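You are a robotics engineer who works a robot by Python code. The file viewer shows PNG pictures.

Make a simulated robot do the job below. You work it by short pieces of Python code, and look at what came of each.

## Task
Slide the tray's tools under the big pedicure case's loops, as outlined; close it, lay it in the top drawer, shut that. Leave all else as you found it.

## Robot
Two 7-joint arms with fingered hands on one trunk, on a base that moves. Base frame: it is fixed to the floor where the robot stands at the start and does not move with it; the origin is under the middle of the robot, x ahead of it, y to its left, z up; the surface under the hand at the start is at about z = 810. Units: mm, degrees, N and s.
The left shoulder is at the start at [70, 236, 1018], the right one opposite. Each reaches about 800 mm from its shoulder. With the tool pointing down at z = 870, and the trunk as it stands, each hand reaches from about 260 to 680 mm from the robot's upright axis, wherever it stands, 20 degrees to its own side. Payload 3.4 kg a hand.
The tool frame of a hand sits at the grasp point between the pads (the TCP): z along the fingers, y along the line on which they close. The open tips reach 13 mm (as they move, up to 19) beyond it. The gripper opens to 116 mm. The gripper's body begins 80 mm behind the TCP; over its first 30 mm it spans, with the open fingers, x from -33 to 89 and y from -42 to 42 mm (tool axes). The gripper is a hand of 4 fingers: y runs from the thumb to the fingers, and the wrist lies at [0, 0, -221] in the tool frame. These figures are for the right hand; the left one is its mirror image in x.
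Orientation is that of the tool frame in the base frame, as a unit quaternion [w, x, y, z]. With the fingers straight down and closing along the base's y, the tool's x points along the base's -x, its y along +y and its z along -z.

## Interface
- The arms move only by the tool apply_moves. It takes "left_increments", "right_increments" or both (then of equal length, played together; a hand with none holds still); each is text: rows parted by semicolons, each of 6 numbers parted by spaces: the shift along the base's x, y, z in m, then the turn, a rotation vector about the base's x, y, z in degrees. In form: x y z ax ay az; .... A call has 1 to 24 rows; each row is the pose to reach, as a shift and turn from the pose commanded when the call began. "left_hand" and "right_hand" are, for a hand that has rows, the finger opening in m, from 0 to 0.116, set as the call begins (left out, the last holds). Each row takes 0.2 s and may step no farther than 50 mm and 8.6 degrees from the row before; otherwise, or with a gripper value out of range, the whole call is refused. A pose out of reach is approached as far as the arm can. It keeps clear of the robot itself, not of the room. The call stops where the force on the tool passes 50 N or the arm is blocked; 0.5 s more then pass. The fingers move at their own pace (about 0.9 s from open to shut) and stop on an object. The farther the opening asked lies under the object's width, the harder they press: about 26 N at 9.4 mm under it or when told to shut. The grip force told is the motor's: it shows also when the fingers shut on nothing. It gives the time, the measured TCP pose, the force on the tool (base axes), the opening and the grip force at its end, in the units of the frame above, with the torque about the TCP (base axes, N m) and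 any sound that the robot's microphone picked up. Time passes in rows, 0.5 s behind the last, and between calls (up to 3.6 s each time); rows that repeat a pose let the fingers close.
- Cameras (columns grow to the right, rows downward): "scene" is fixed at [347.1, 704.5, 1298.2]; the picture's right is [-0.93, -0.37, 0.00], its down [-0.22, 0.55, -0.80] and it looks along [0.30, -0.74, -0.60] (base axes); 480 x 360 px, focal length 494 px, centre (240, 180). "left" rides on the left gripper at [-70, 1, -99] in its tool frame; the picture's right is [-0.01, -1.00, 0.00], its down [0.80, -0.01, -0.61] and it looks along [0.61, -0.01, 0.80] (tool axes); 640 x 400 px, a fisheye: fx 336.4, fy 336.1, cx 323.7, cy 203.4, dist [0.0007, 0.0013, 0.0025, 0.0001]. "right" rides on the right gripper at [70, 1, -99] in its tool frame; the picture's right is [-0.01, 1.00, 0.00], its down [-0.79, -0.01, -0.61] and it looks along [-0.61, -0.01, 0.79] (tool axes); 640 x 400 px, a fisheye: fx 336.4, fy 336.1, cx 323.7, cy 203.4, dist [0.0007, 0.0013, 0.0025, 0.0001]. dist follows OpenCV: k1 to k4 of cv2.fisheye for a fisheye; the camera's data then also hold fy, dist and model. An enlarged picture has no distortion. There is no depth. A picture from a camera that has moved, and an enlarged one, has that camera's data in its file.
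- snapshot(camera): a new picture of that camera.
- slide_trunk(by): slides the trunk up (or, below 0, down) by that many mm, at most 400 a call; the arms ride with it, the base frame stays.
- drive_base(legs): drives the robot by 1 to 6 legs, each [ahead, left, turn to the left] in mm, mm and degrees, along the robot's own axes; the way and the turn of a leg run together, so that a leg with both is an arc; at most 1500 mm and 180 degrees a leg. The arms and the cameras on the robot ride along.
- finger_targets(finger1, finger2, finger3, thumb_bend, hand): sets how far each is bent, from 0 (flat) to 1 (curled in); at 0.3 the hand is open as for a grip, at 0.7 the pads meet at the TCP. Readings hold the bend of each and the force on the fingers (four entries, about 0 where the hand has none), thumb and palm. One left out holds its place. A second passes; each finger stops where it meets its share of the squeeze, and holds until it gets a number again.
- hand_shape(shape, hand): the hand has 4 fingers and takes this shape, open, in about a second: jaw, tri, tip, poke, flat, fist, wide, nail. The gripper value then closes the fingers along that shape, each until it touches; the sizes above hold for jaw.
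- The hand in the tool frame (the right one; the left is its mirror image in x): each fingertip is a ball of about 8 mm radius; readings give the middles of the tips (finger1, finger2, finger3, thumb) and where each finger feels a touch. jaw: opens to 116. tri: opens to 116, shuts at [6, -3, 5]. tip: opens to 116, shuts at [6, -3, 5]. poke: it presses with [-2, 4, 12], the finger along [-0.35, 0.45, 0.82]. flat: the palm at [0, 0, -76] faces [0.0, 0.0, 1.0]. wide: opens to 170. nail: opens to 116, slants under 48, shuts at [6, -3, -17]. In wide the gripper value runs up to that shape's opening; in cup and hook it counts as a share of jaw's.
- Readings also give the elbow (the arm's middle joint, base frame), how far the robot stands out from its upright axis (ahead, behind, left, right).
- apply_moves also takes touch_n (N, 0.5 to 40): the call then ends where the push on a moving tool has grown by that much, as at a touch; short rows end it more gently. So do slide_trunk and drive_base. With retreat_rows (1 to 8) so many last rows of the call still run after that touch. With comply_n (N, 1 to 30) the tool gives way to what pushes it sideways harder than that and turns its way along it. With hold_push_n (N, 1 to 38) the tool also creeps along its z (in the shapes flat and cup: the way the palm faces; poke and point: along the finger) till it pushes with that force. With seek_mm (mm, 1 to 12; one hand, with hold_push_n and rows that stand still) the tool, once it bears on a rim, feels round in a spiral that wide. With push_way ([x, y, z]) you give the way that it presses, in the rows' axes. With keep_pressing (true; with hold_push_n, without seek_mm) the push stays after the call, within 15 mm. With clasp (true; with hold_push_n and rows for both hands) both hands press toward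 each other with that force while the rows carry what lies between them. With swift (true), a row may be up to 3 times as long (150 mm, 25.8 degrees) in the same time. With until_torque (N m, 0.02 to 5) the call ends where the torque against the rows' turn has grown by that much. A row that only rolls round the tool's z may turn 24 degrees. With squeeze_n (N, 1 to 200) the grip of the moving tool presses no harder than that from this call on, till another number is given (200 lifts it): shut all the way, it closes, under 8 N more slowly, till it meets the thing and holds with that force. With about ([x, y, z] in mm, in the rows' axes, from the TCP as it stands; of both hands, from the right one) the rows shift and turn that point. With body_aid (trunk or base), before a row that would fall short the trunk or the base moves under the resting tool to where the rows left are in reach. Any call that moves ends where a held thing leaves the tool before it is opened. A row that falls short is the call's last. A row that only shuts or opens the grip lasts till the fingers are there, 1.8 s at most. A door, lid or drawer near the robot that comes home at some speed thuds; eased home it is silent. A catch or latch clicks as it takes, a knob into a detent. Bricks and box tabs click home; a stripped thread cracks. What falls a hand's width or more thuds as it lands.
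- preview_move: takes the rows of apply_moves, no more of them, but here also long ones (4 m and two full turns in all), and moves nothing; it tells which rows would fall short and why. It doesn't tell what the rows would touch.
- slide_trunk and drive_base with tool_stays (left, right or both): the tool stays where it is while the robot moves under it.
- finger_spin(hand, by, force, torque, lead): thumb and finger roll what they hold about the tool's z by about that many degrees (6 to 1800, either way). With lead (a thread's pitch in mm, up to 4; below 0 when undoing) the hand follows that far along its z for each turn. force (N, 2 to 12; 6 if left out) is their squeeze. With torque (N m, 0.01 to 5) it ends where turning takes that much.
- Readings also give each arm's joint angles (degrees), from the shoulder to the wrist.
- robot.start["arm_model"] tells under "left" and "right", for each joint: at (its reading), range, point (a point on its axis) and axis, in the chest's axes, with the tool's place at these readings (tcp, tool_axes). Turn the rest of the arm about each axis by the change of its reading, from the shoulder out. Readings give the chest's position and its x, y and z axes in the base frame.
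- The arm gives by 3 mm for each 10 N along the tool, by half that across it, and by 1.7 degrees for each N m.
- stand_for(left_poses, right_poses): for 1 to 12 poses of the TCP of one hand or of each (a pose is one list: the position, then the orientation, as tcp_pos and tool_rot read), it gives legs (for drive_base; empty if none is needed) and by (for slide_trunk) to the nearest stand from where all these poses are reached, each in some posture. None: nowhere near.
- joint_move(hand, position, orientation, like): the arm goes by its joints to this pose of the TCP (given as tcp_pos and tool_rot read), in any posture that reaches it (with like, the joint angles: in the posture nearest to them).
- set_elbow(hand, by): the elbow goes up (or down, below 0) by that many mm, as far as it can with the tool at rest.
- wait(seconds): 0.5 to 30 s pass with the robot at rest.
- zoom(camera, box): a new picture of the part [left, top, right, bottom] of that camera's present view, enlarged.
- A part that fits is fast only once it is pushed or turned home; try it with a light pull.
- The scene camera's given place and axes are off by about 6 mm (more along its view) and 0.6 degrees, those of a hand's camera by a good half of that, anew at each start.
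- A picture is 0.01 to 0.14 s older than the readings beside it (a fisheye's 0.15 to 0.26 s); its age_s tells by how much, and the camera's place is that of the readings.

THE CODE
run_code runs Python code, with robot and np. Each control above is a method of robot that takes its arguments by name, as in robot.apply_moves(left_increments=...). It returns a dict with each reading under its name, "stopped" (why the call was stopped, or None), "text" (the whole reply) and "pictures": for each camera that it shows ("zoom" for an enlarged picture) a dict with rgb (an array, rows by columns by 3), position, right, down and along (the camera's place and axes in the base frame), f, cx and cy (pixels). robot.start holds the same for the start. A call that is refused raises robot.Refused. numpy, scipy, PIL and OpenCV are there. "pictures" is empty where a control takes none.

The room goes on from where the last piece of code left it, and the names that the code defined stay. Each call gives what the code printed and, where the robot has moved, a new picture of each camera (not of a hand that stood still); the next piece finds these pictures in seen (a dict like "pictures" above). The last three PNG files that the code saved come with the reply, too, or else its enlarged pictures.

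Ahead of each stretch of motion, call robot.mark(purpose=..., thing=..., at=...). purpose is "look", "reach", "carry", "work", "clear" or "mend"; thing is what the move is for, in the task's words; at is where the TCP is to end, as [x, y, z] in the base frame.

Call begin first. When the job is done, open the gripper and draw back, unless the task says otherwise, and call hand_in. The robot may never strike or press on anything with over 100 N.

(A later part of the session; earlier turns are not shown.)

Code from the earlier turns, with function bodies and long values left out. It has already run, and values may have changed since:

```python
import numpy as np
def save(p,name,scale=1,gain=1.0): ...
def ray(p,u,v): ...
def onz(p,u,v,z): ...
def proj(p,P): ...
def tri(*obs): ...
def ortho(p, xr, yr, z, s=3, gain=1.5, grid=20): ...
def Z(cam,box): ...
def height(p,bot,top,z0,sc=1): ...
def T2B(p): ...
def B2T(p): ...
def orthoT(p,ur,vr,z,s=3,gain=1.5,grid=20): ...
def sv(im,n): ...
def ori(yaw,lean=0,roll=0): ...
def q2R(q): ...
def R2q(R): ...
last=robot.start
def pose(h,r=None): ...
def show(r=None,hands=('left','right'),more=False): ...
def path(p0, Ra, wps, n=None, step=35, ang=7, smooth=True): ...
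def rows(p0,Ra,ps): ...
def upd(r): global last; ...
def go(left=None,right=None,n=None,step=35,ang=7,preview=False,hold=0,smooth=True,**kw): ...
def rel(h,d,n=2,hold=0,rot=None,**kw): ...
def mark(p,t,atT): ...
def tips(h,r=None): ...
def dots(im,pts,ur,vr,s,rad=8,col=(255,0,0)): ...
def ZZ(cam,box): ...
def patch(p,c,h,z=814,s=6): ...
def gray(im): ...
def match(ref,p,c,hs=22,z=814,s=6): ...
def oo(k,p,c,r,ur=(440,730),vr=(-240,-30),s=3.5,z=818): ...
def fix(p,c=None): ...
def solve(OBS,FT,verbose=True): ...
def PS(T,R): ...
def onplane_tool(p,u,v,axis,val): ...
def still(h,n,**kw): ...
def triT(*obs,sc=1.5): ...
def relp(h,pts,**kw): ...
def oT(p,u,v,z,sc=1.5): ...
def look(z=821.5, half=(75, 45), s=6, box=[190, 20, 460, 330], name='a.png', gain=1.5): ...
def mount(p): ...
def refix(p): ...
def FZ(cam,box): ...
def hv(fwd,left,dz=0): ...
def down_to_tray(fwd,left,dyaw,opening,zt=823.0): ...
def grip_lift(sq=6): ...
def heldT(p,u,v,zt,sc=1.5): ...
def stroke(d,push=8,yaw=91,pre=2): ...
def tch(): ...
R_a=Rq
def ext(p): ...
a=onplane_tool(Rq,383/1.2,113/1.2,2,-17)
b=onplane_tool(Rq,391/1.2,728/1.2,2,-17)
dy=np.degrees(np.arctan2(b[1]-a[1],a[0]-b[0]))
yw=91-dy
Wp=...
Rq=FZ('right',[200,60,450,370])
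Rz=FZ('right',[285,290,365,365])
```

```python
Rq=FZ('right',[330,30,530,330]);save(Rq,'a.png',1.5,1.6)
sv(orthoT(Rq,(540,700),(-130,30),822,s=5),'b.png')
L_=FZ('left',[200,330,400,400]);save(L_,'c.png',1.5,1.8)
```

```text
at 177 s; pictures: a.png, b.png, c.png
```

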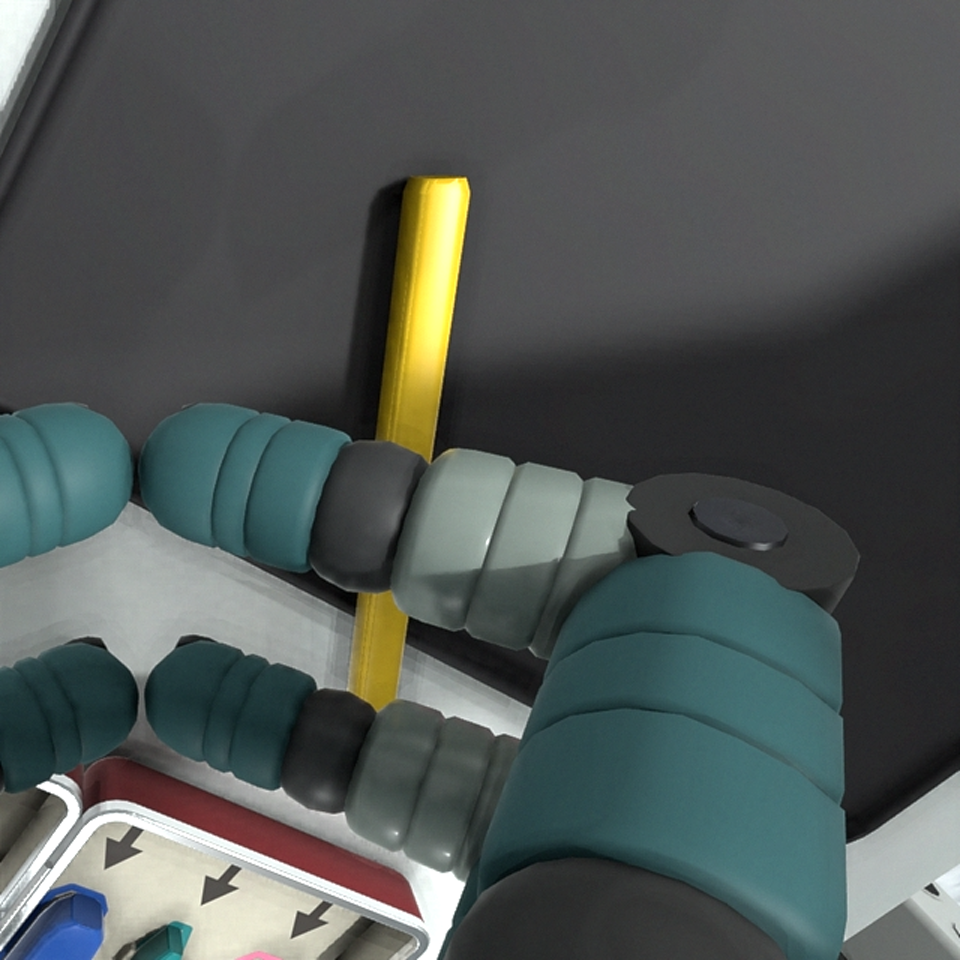

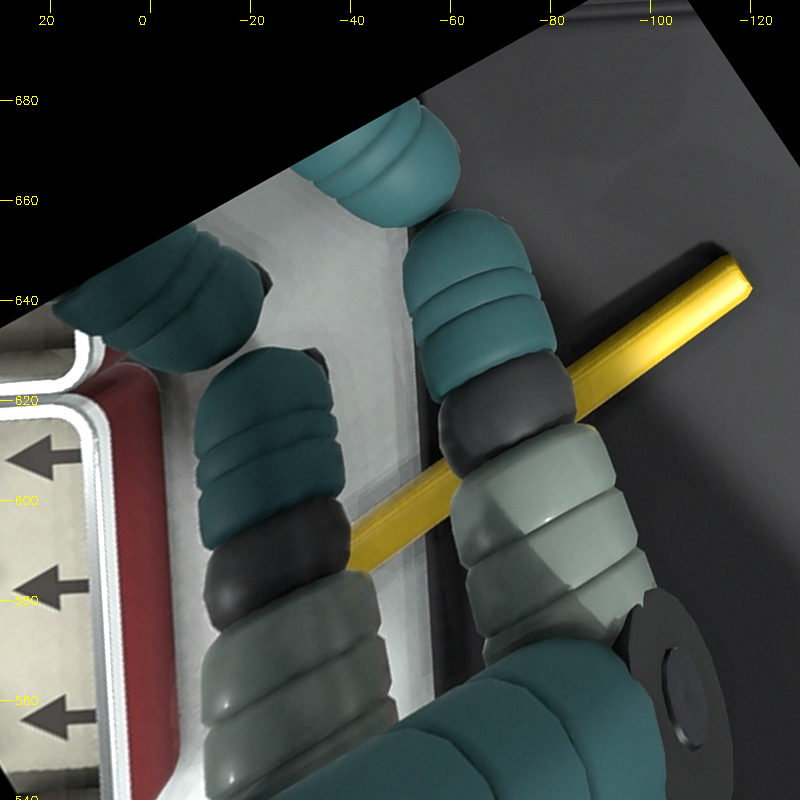

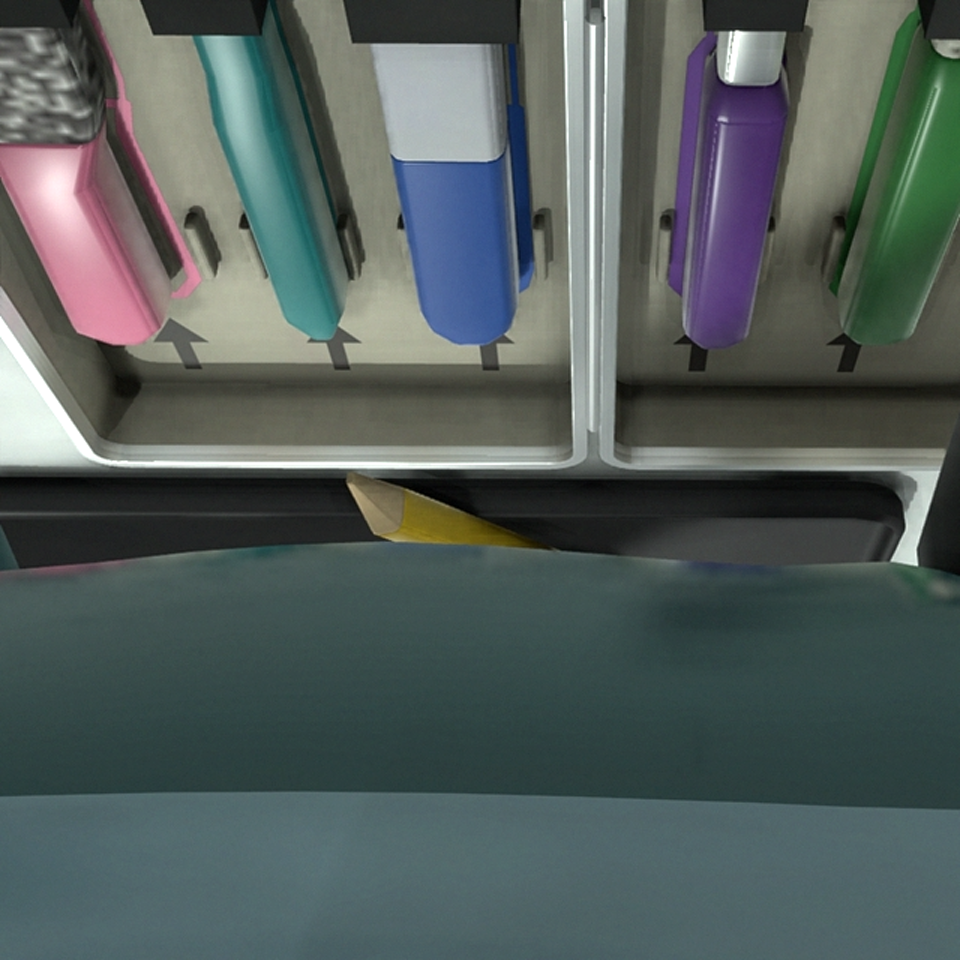

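```python
mark('mend','yellow pencil',(627.7,-93,828))
go(right=[((627.7,-93,857),ori(126))],n=3);show(hands=('right',))
assert last['stopped'] is None and last['right_tcp_pos'][2]>853
upd(robot.hand_shape(shape='tip',hand='right'))
relp('right',[(0,0,-1),(0,0,-3),(0,0,-6),(0,0,-9),(0,0,-11)],right_hand=0.016,squeeze_n=20);show(hands=('right',),more=True)
Rp=look(z=824,half=(75,70))
L_=FZ('left',[230,345,330,385]);save(L_,'c.png',1.3,1.8)
```

```text
t 178.5 stopped None
right T [628.3 -92.4 856.4] ypr [125.9   0.   -0.3] F_T [ 0.4  0.2 -0.4] gap 0.0 grip 2.0 ff [0.0, 0.0, 0.1, 0.0, 0.0, 0.1]
  | right joints allow a turn about the tool's z of: [150.0, -180.0]
t 181.0 stopped None
right T [627.8 -94.1 845.8] ypr [125.9  -0.1  -0.2] F_T [0.5 0.4 0.6] gap 20.5 grip 2.1 ff [0.0, 0.1, 0.0, 0.0, 0.0, 0.0]
   tips [[18.6, 19.0, 4.6], [-19.4, 20.2, 5.2], [-18.7, -19.2, 5.3], [19.0, -19.0, 4.6]] j [91.2, 50.5, -84.1, 101.1, -88.0, 96.4, 15.0] elbow [ 413. -310. 1030.] tq [0.03, 0.0, -0.01]
  | right joints allow a turn about the tool's z of: [150.0, -180.0]
at 181 s; pictures: scene, right, a.png, c.png
```

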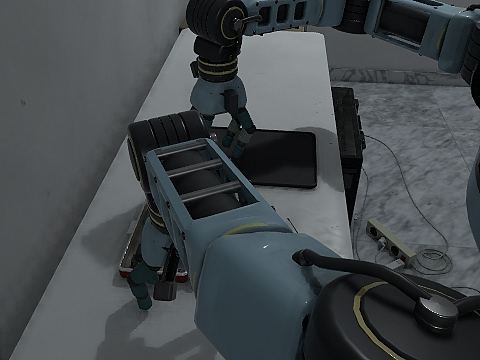

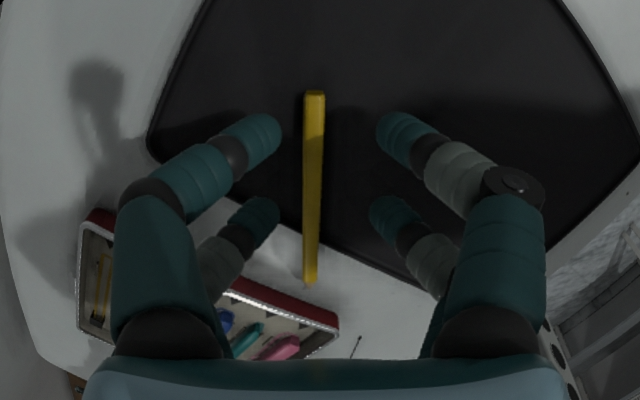

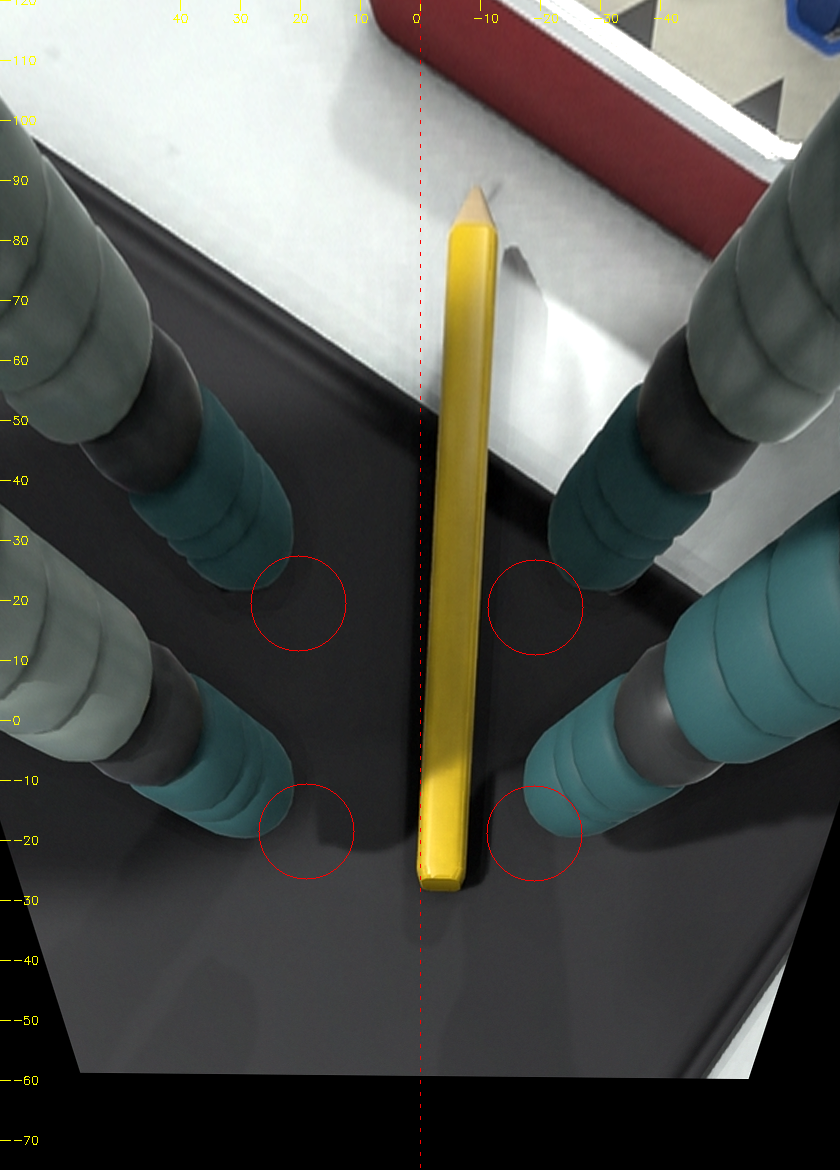

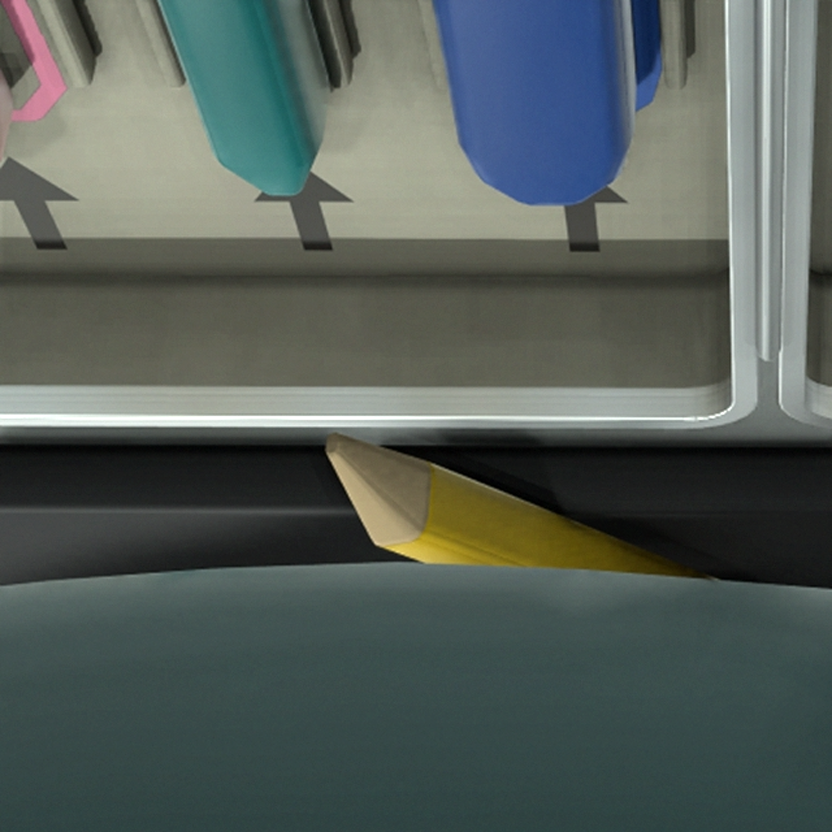

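```python
mark('reach','yellow pencil',(629,-87,828))
down_to_tray(4.5,-4.2,-2.8,0.013);show(hands=('right',));print(tips('right')[:,2])
Rp=look(z=824,half=(75,70),name='b.png')
```

```text
t 183.3 stopped stopped in row 9 (right hand): the force on the tool changed by as much as was asked; the commanded pose now lies on the row's line, as far along as the tool got
right T [629.5 -86.9 828. ] ypr [123.2  -0.3  -0. ] F_T [1.  0.  0.4] gap 13.2 grip 0.1 ff [0.1, 0.0, 0.0, 0.0, 0.0, 0.1]
  | right joints allow a turn about the tool's z of: [150.0, -190.0]
  | stopped in row 9 (right hand): the force on the tool changed by as much as was asked; the commanded pose now lies on the row's line, as far along as the tool got
[822.81 823.58 823.79 822.92]
at 183 s; pictures: scene, right, b.png
```

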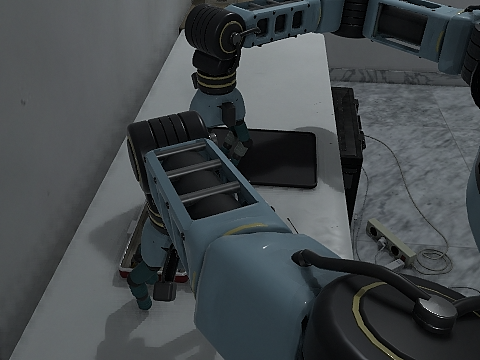

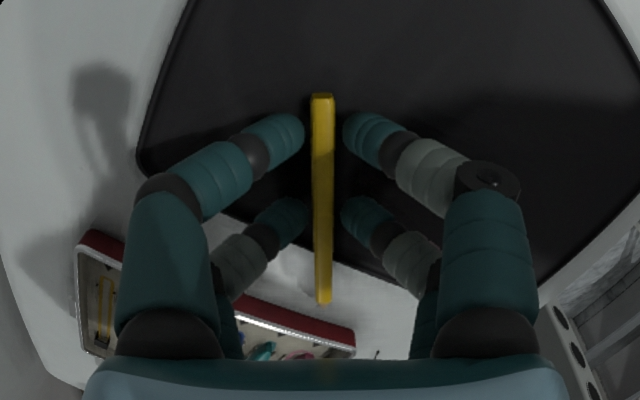

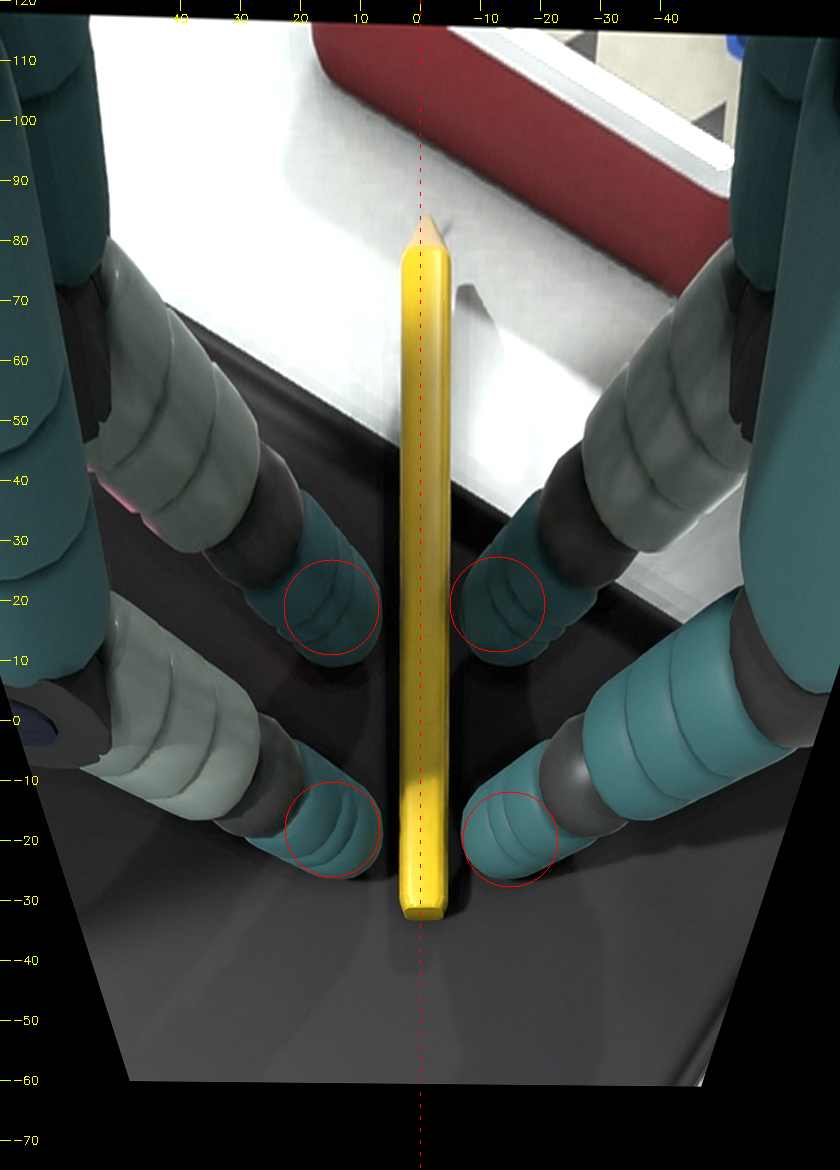

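```python
mark('carry','yellow pencil',(702.7,55,852))
still('right',3,right_hand=0.0,squeeze_n=3.5,hold_push_n=6);show(hands=('right',));tch()
Ra_=FZ('right',[240,70,410,320]);save(Ra_,'b.png',1.2,1.5)
rel('right',(0,0,16),n=2);show(hands=('right',));tch()
Rq=FZ('right',[240,70,410,320]);save(Rq,'a.png',1.2,1.5)
```

```text
t 185.1 stopped None
right T [629.2 -86.6 827.7] ypr [123.    0.    0.1] F_T [-0.7 -2.3  5.9] gap 4.8 grip 3.2 ff [7.4, 3.3, 3.3, 0.1, 3.7, 0.1]
  | right joints allow a turn about the tool's z of: [150.0, -190.0]
   touch-tip [[-0.3, -2.1, 5.7], [1.2, -6.1, -0.4], [-0.1, 5.2, 2.7], [-1.7, 6.0, 3.7]] ball z [823.2 822.6 823.8 824.1]
t 185.9 stopped None
right T [629.3 -86.5 841.6] ypr [123.2  -0.1   0.1] F_T [-0.2  0.4 -0.2] gap 4.8 grip 3.7 ff [3.3, 3.2, 3.1, 0.1, 3.2, 0.0]
  | right joints allow a turn about the tool's z of: [150.0, -190.0]
   touch-tip [[-0.3, -5.8, 2.9], [0.1, -5.4, -1.4], [-0.4, 4.5, 0.2], [-1.5, 6.3, 2.6]] ball z [837.1 836.5 837.7 838. ]
at 186 s; pictures: scene, right, b.png, a.png
```

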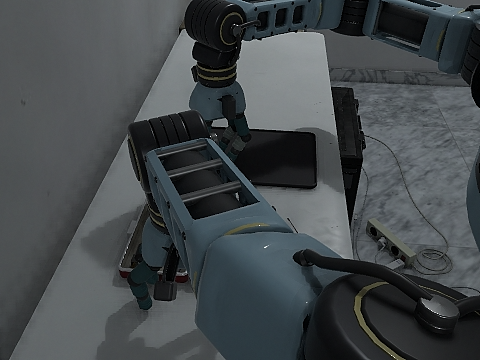

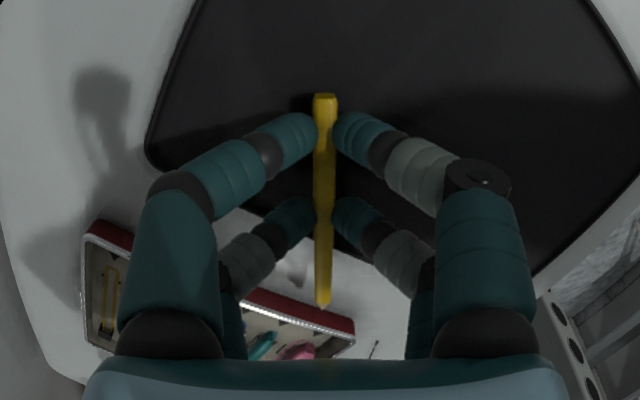

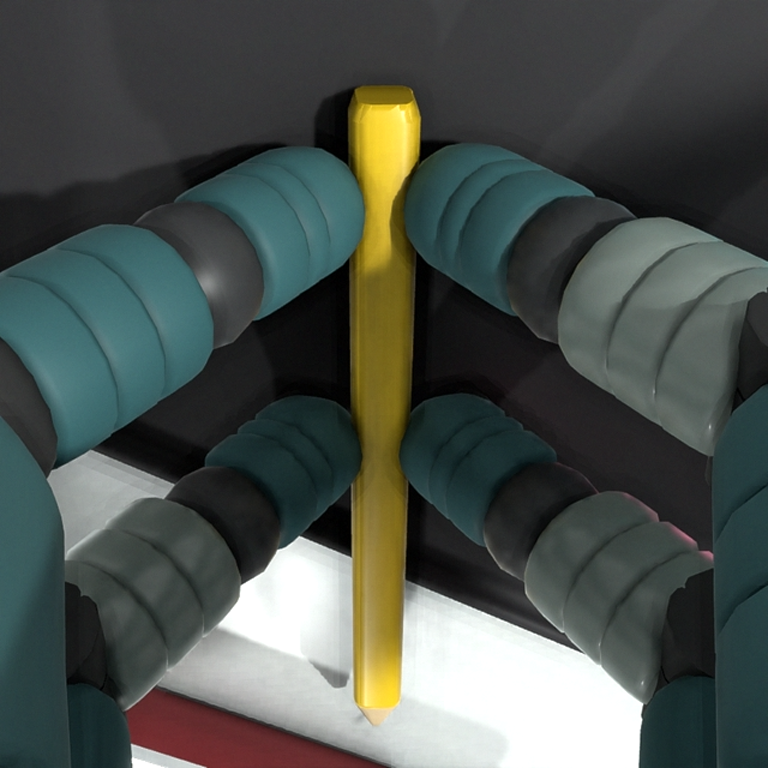

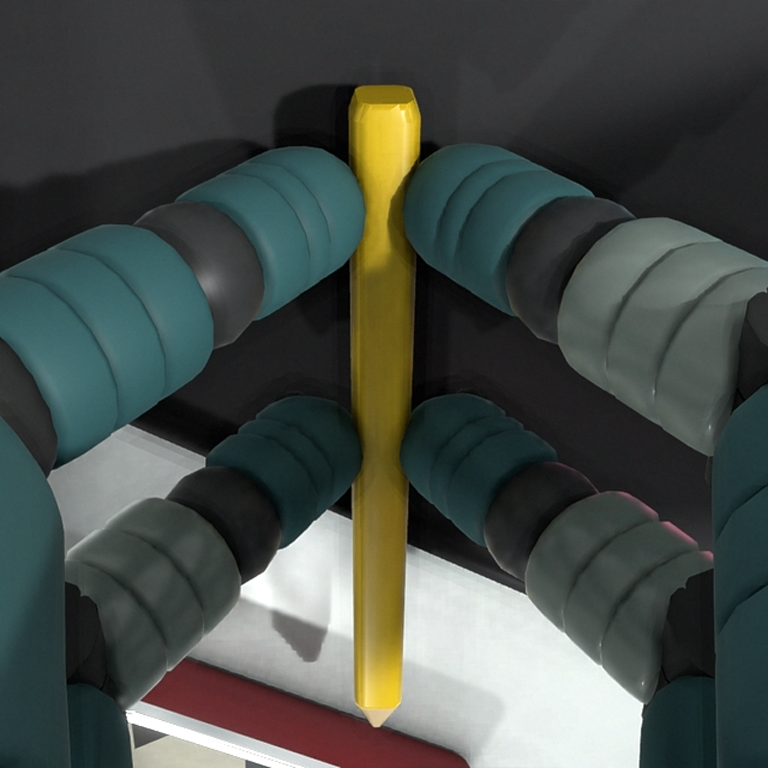

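```python
tp_=onplane_tool(Rq,376/1.2,726/1.2,0,-86);a=onplane_tool(Rq,385/1.2,106/1.2,0,31);b=onplane_tool(Rq,378/1.2,707/1.2,0,-73);print(tp_,a,b)
dy=np.degrees(np.arctan2(b[1]-a[1],a[0]-b[0]));yw=91-dy;print(yw)
Wp=[((640,-70,862),ori(118,-3)),((694,25,869),ori(yw+3,-14)),((702,54,864),ori(yw,-16.3)),((702.9,57,851.5),ori(yw,-16.3))]
r=go(right=Wp,step=25,ang=6,preview=True)
assert 'every row' in r['text']
go(right=Wp,step=25,ang=6);show(hands=('right',));tch()
Rq=FZ('right',[200,40,450,370]);save(Rq,'a.png',1.5,1.5)
Rz=FZ('right',[285,280,365,355]);save(Rz,'b.png',1.2,2.2)
Lq=FZ('left',[380,220,540,380]);save(Lq,'c.png',1.5,1.8)
```

```text
[-86.    -1.81   5.18] [31.    0.45  3.66] [-73.    -1.37  -0.05]
92.00322707202007
9 every row is in reach
right fingertips at the last pose, as now bent (base frame): [[661.0, 209.0, 851.0], [652.0, 244.0, 841.0], [672.0, 250.0, 842.0], [681.0, 215.0, 852.0]]
t 188.9 stopped None
right T [704.8  57.6 850.5] ypr [91.9 16.3 -0.1] F_T [-0.1  0.2 -0.3] gap 4.8 grip 3.7 ff [3.1, 3.0, 2.8, 0.1, 3.0, 0.0]
  | right joints allow a turn about the tool's z of: [120.0, -220.0]
   touch-tip [[-0.2, -5.1, 2.4], [1.4, -6.9, -0.2], [-0.1, 5.2, 1.2], [-1.5, 6.1, 3.6]] ball z [850.9 841.1 841.5 852.4]
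at 189 s; pictures: scene, right, a.png, b.png, c.png
```

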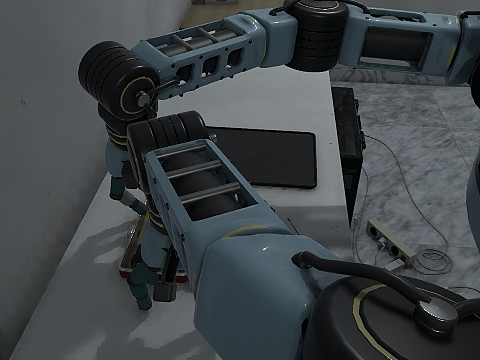

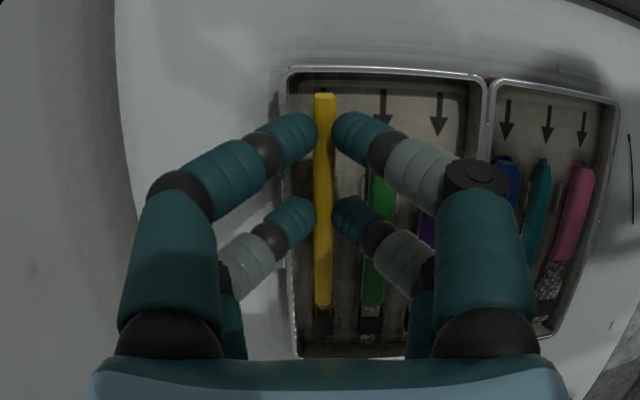

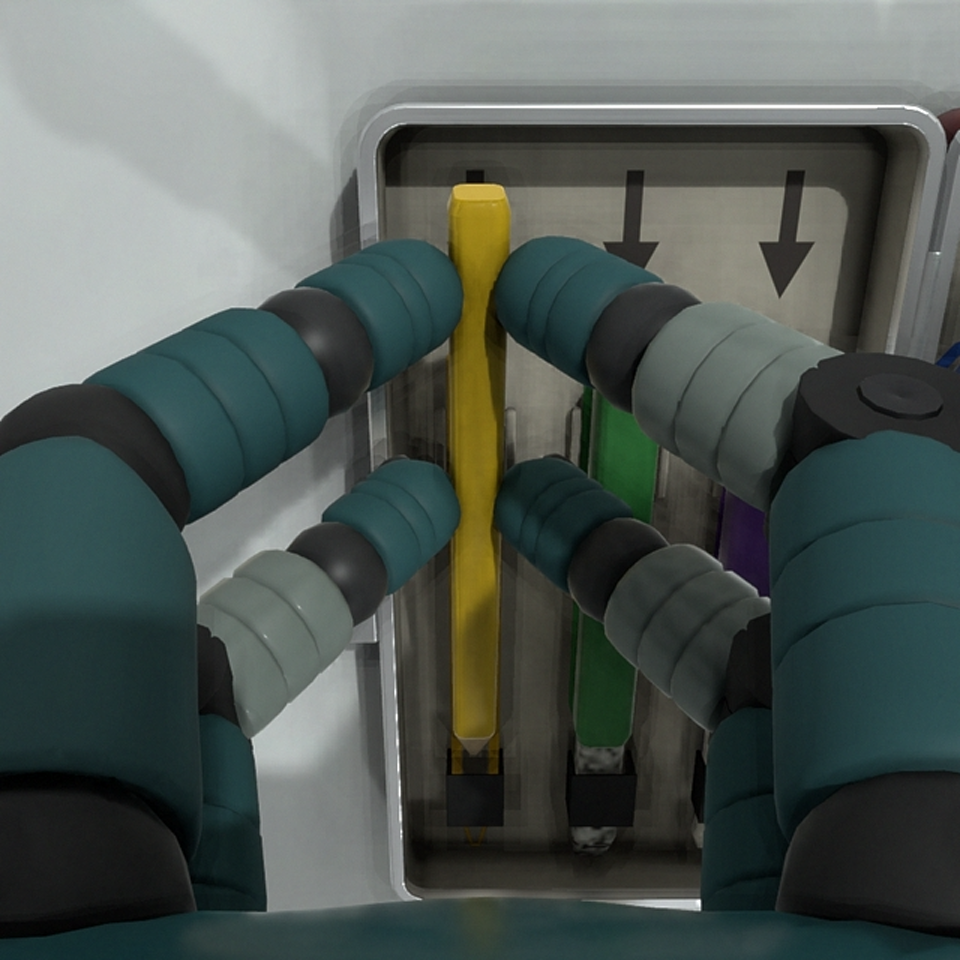

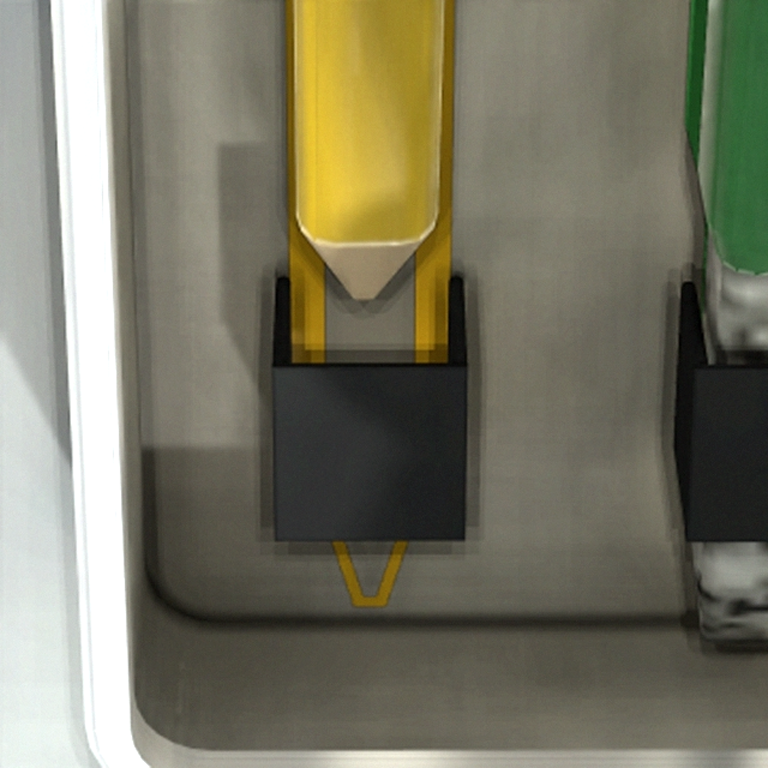

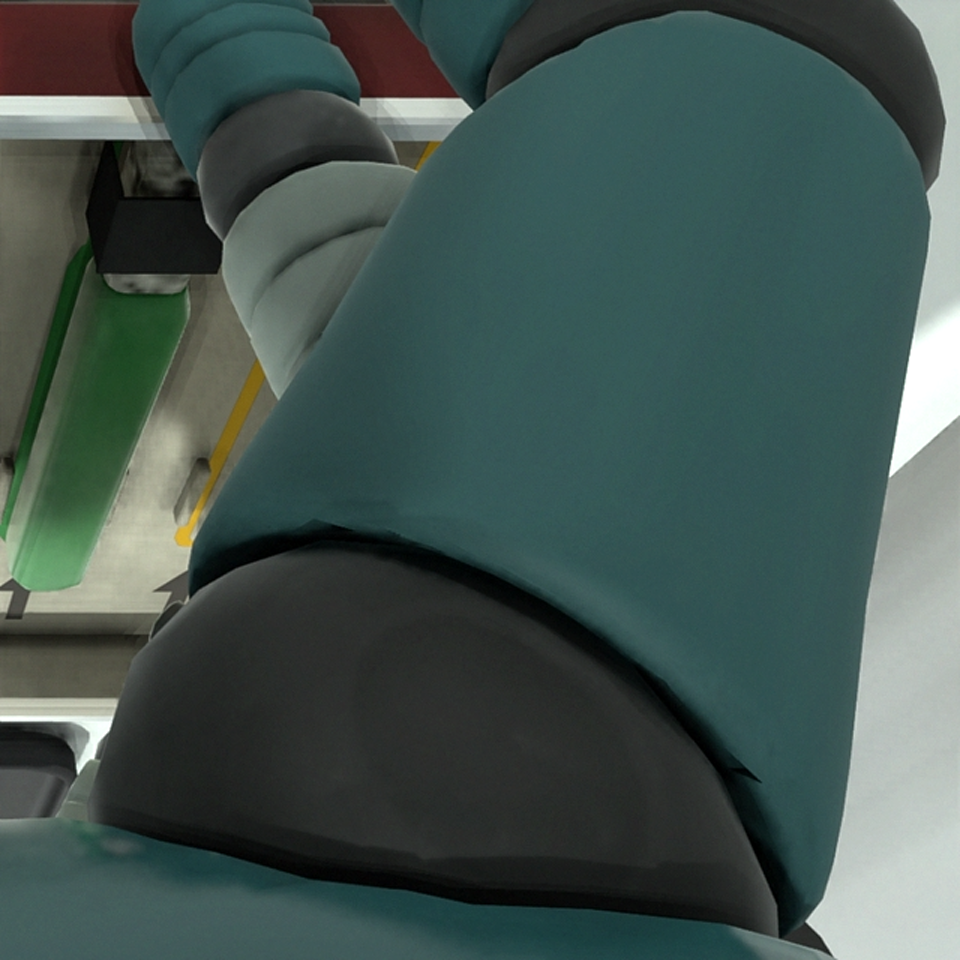

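```python
print('tip',B2T(Rq['tp'][0]+Rq['tp'][1].apply(onplane_tool(Rz,362/1.2,299/1.2,0,-86))),'loop base',oT(Rz,368,278,813.6,1.2),'outline tip',oT(Rz,370,602,813.6,1.2))
mark('work','yellow pencil under its loop',(704.3,69.5,846))
relp('right',[(-0.1,0,-2.5,-0.5,0,0),(-0.2,0.5,-4.5,-1,0,0),(-0.3,3,-4.5,-1,0,0),(-0.3,6,-4.5,-1,0,0),(-0.4,9,-4.5,-1,0,0),(-0.4,11.5,-4.5,-1,0,0)],touch_n=2.0);show(hands=('right',));tch()
Rq=FZ('right',[200,40,450,370]);save(Rq,'a.png',1.5,1.5)
Rz=FZ('right',[285,280,365,355]);save(Rz,'b.png',1.2,2.2)
```

```text
tip [703.84 138.89 822.09] loop base [703.3 144.1 813.6] outline tip [702.6 171.3 813.6]
t 190.5 stopped None
right T [703.1  67.8 847.2] ypr [91.8 17.3  0. ] F_T [-1.1 -0.  -0.1] gap 5.0 grip 3.7 ff [2.9, 3.3, 3.3, 0.0, 3.0, 0.0]
  | right joints allow a turn about the tool's z of: [120.0, -220.0]
   touch-tip [[-1.7, -5.8, 2.2], [0.8, -6.6, -1.0], [0.0, 6.0, -0.8], [-1.3, 6.0, 1.3]] ball z [847.9 836.6 837.4 847.8]
at 190 s; pictures: scene, right, a.png, b.png
```

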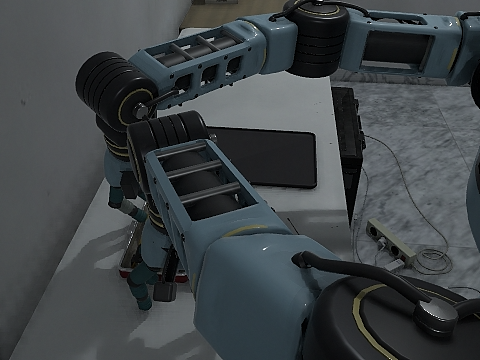

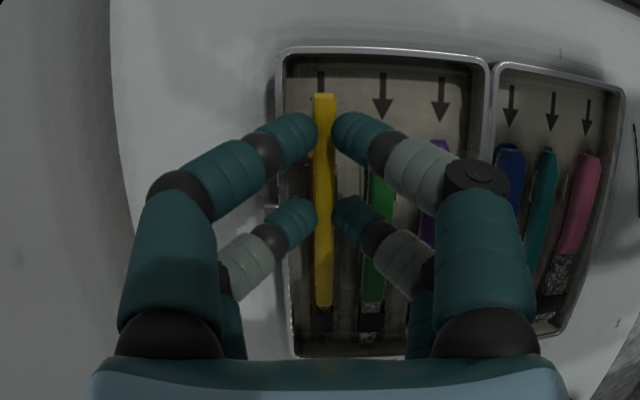

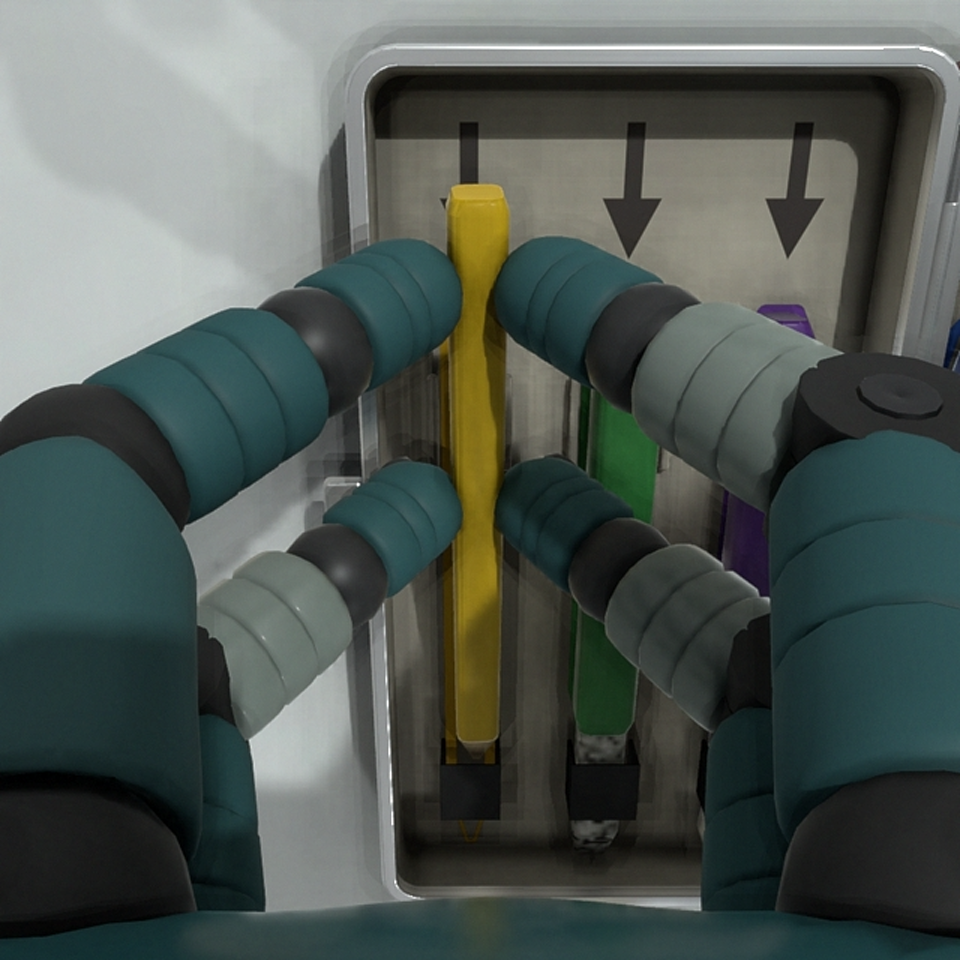

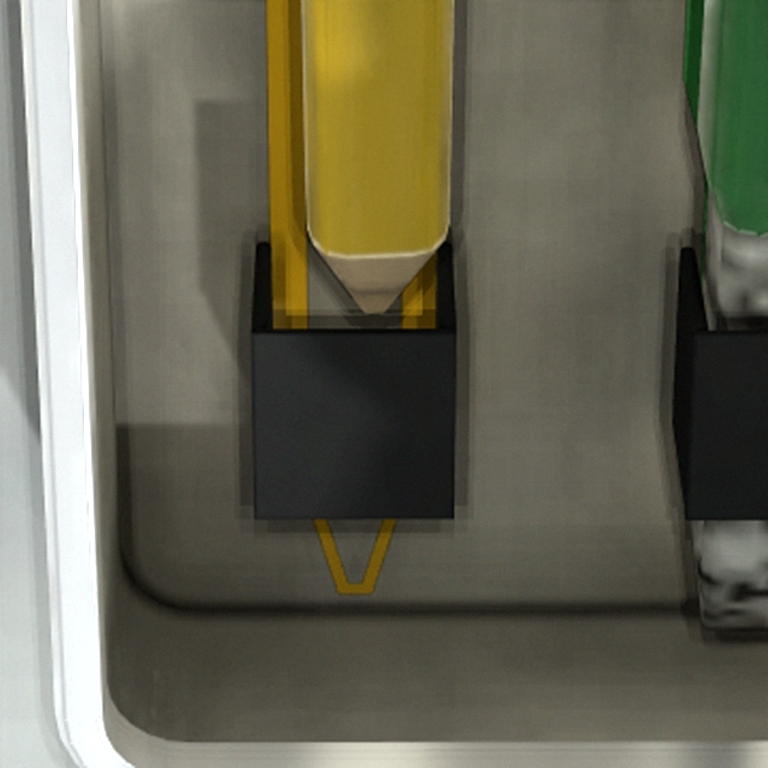

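```python
relp('right',[(0.8,1,0.6),(1.2,3,0.6)],touch_n=2.0);show(hands=('right',));tch()
Rz=FZ('right',[285,280,365,355]);save(Rz,'b.png',1.2,2.2)
```

```text
t 191.3 stopped None
right T [704.5  71.8 847. ] ypr [91.8 17.3  0. ] F_T [-0.5  0.4 -0.5] gap 5.0 grip 3.4 ff [2.9, 3.3, 3.2, 0.1, 3.1, 0.0]
  | right joints allow a turn about the tool's z of: [120.0, -220.0]
   touch-tip [[-0.6, -5.9, 2.0], [0.4, -6.0, -1.8], [1.0, 5.9, -0.4], [-1.4, 5.9, 0.6]] ball z [847.7 836.4 837.2 847.6]
at 191 s; pictures: scene, b.png
```

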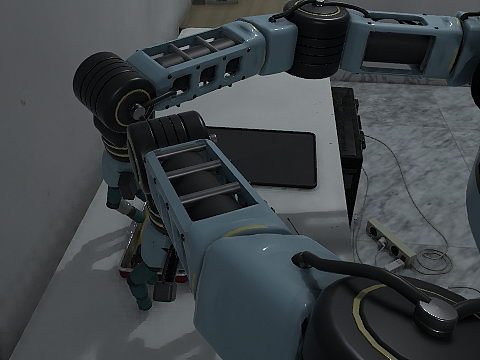

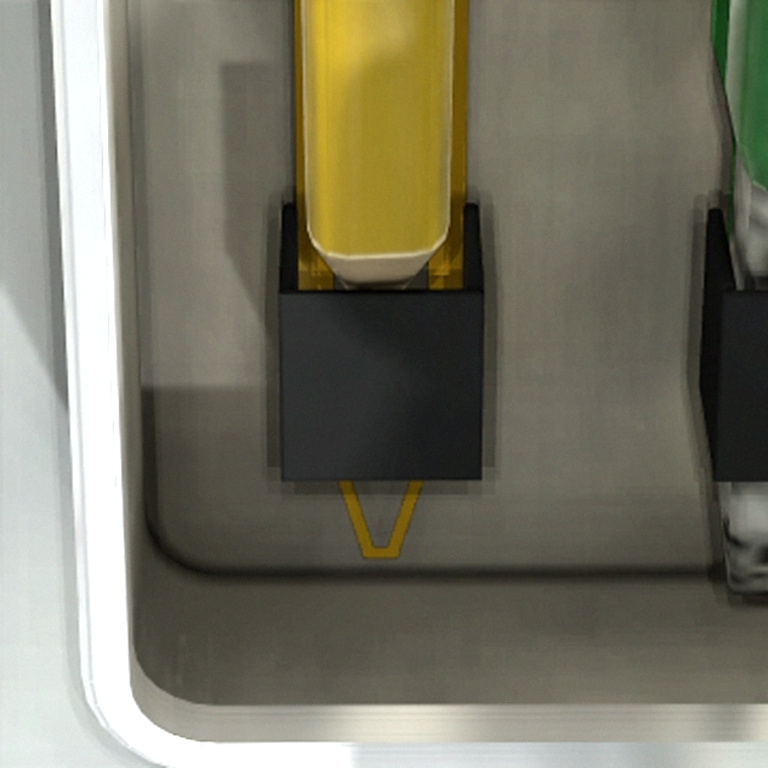

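```python
still('right',1,right_hand=0.012);show(hands=('right',))
Rq=FZ('right',[200,40,450,370]);save(Rq,'a.png',1.5,1.5)
Rz=FZ('right',[285,280,365,355]);save(Rz,'b.png',1.2,2.2)
```

```text
t 192.4 stopped None
right T [704.5  71.9 847.2] ypr [91.8 17.3  0. ] F_T [-0.3 -0.   0.6] gap 11.0 grip 0.1 ff [0.0, 0.0, 0.4, 0.1, 0.0, 0.0]
  | right joints allow a turn about the tool's z of: [120.0, -220.0]
at 192 s; pictures: scene, right, a.png, b.png
```

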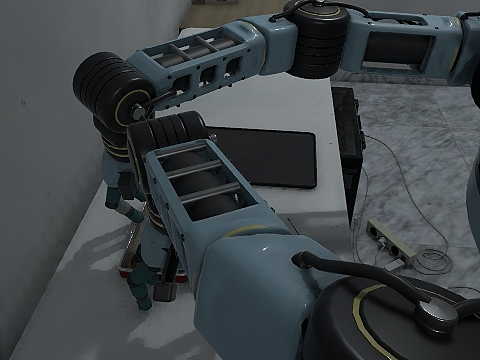

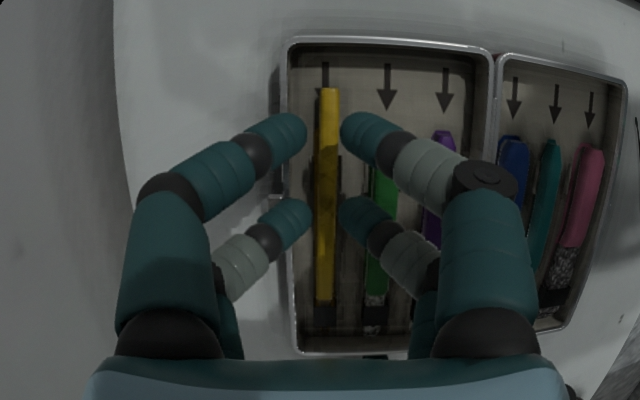

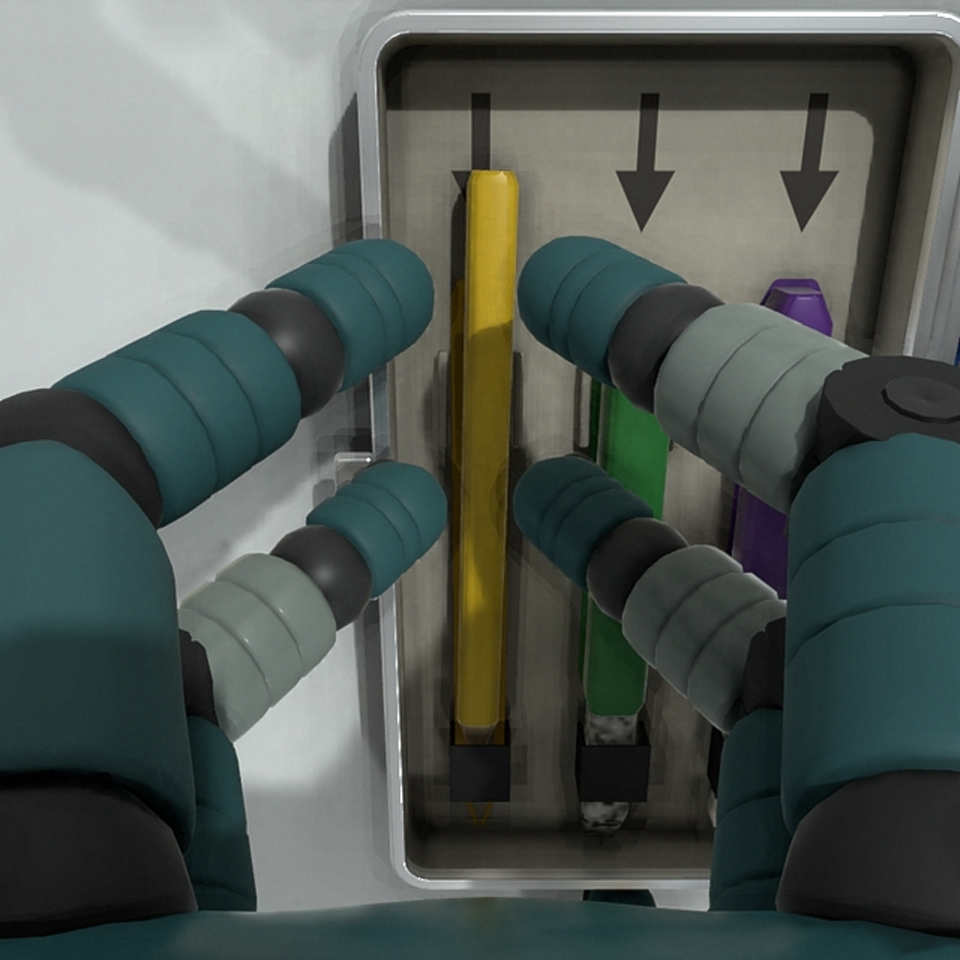

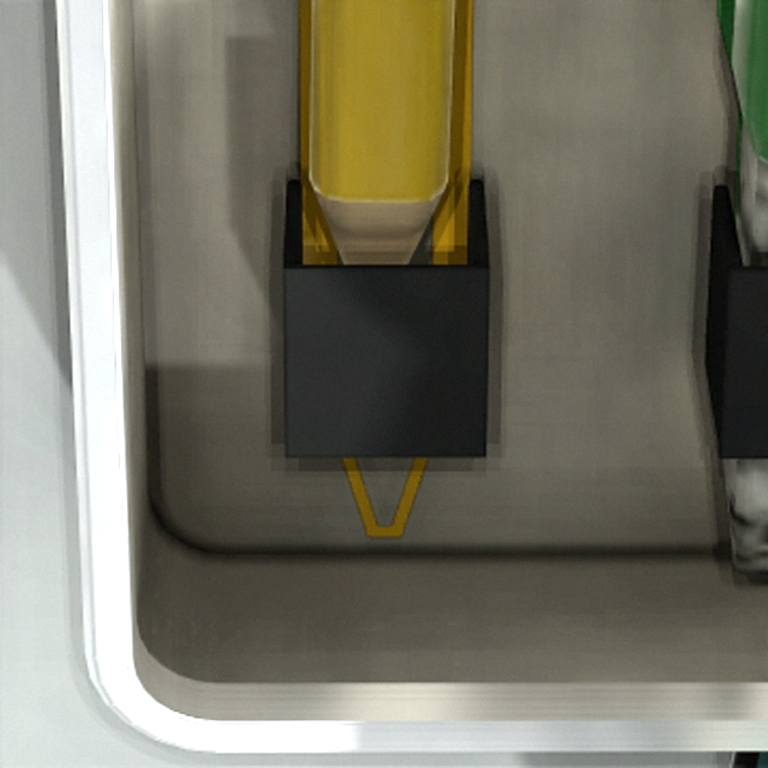

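```python
a=oT(Rq,494,172,822);b=oT(Rq,787,286,813.6);rem=b[1]-a[1];print(a,b,rem)
mark('work','yellow pencil under its loop',(702.5,64+rem,839))
relp('right',[(-0.5,-1,1),(-1.2,-4,1),(-1.8,-7,0),(-2,-8,-2.5),(-2,-8,-5),(-2,-8,-7),(-2,-8,-9),(-2,-8,-11),(-2,-8,-13),(-2,-8,-15)],right_hand=0.0,squeeze_n=10,touch_n=3);show(hands=('right',));print(tips('right'))
assert 'force' in (last['stopped'] or '')
stroke(rem+4,push=10);show()
Rq=FZ('right',[200,20,450,370]);save(Rq,'a.png',1.5,1.5)
```

```text
[702.5  37.7 822. ] [650.2  55.6 813.6] 17.9
t 194.8 stopped stopped in row 9 (right hand): the force on the tool changed by as much as was asked; the commanded pose now lies on the row's line, as far along as the tool got
right T [702.7  64.1 841.2] ypr [91.8 17.2 -0.1] F_T [ 0.3 -0.2  0.5] gap 0.0 grip 9.8 ff [0.1, 0.0, 0.0, 0.1, 0.0, 0.1]
  | right joints allow a turn about the tool's z of: [120.0, -220.0]
  | stopped in row 9 (right hand): the force on the tool changed by as much as was asked; the commanded pose now lies on the row's line, as far along as the tool got
[[697.45  44.9  844.03]
 [696.7   80.8  830.84]
 [708.08  81.61 830.93]
 [708.95  45.07 843.38]]
t 197.0 stopped None
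left T [619.4 205.5 827.7] ypr [91.1  5.9 -0. ] F_T [ 0.   0.8 -0.4] gap 84.3 grip 0.0 ff [0.0, 0.1, 1.1, 0.0, 0.0, 0.0]
right T [701.6  83.8 838.5] ypr [91.8 17.1 -0.2] F_T [ 0.1 -3.1  9.3] gap 0.0 grip 10.5 ff [0.1, 0.1, 0.0, 0.1, 0.1, 0.0]
  | right joints allow a turn about the tool's z of: [120.0, -220.0]
at 197 s; pictures: scene, right, a.png
```

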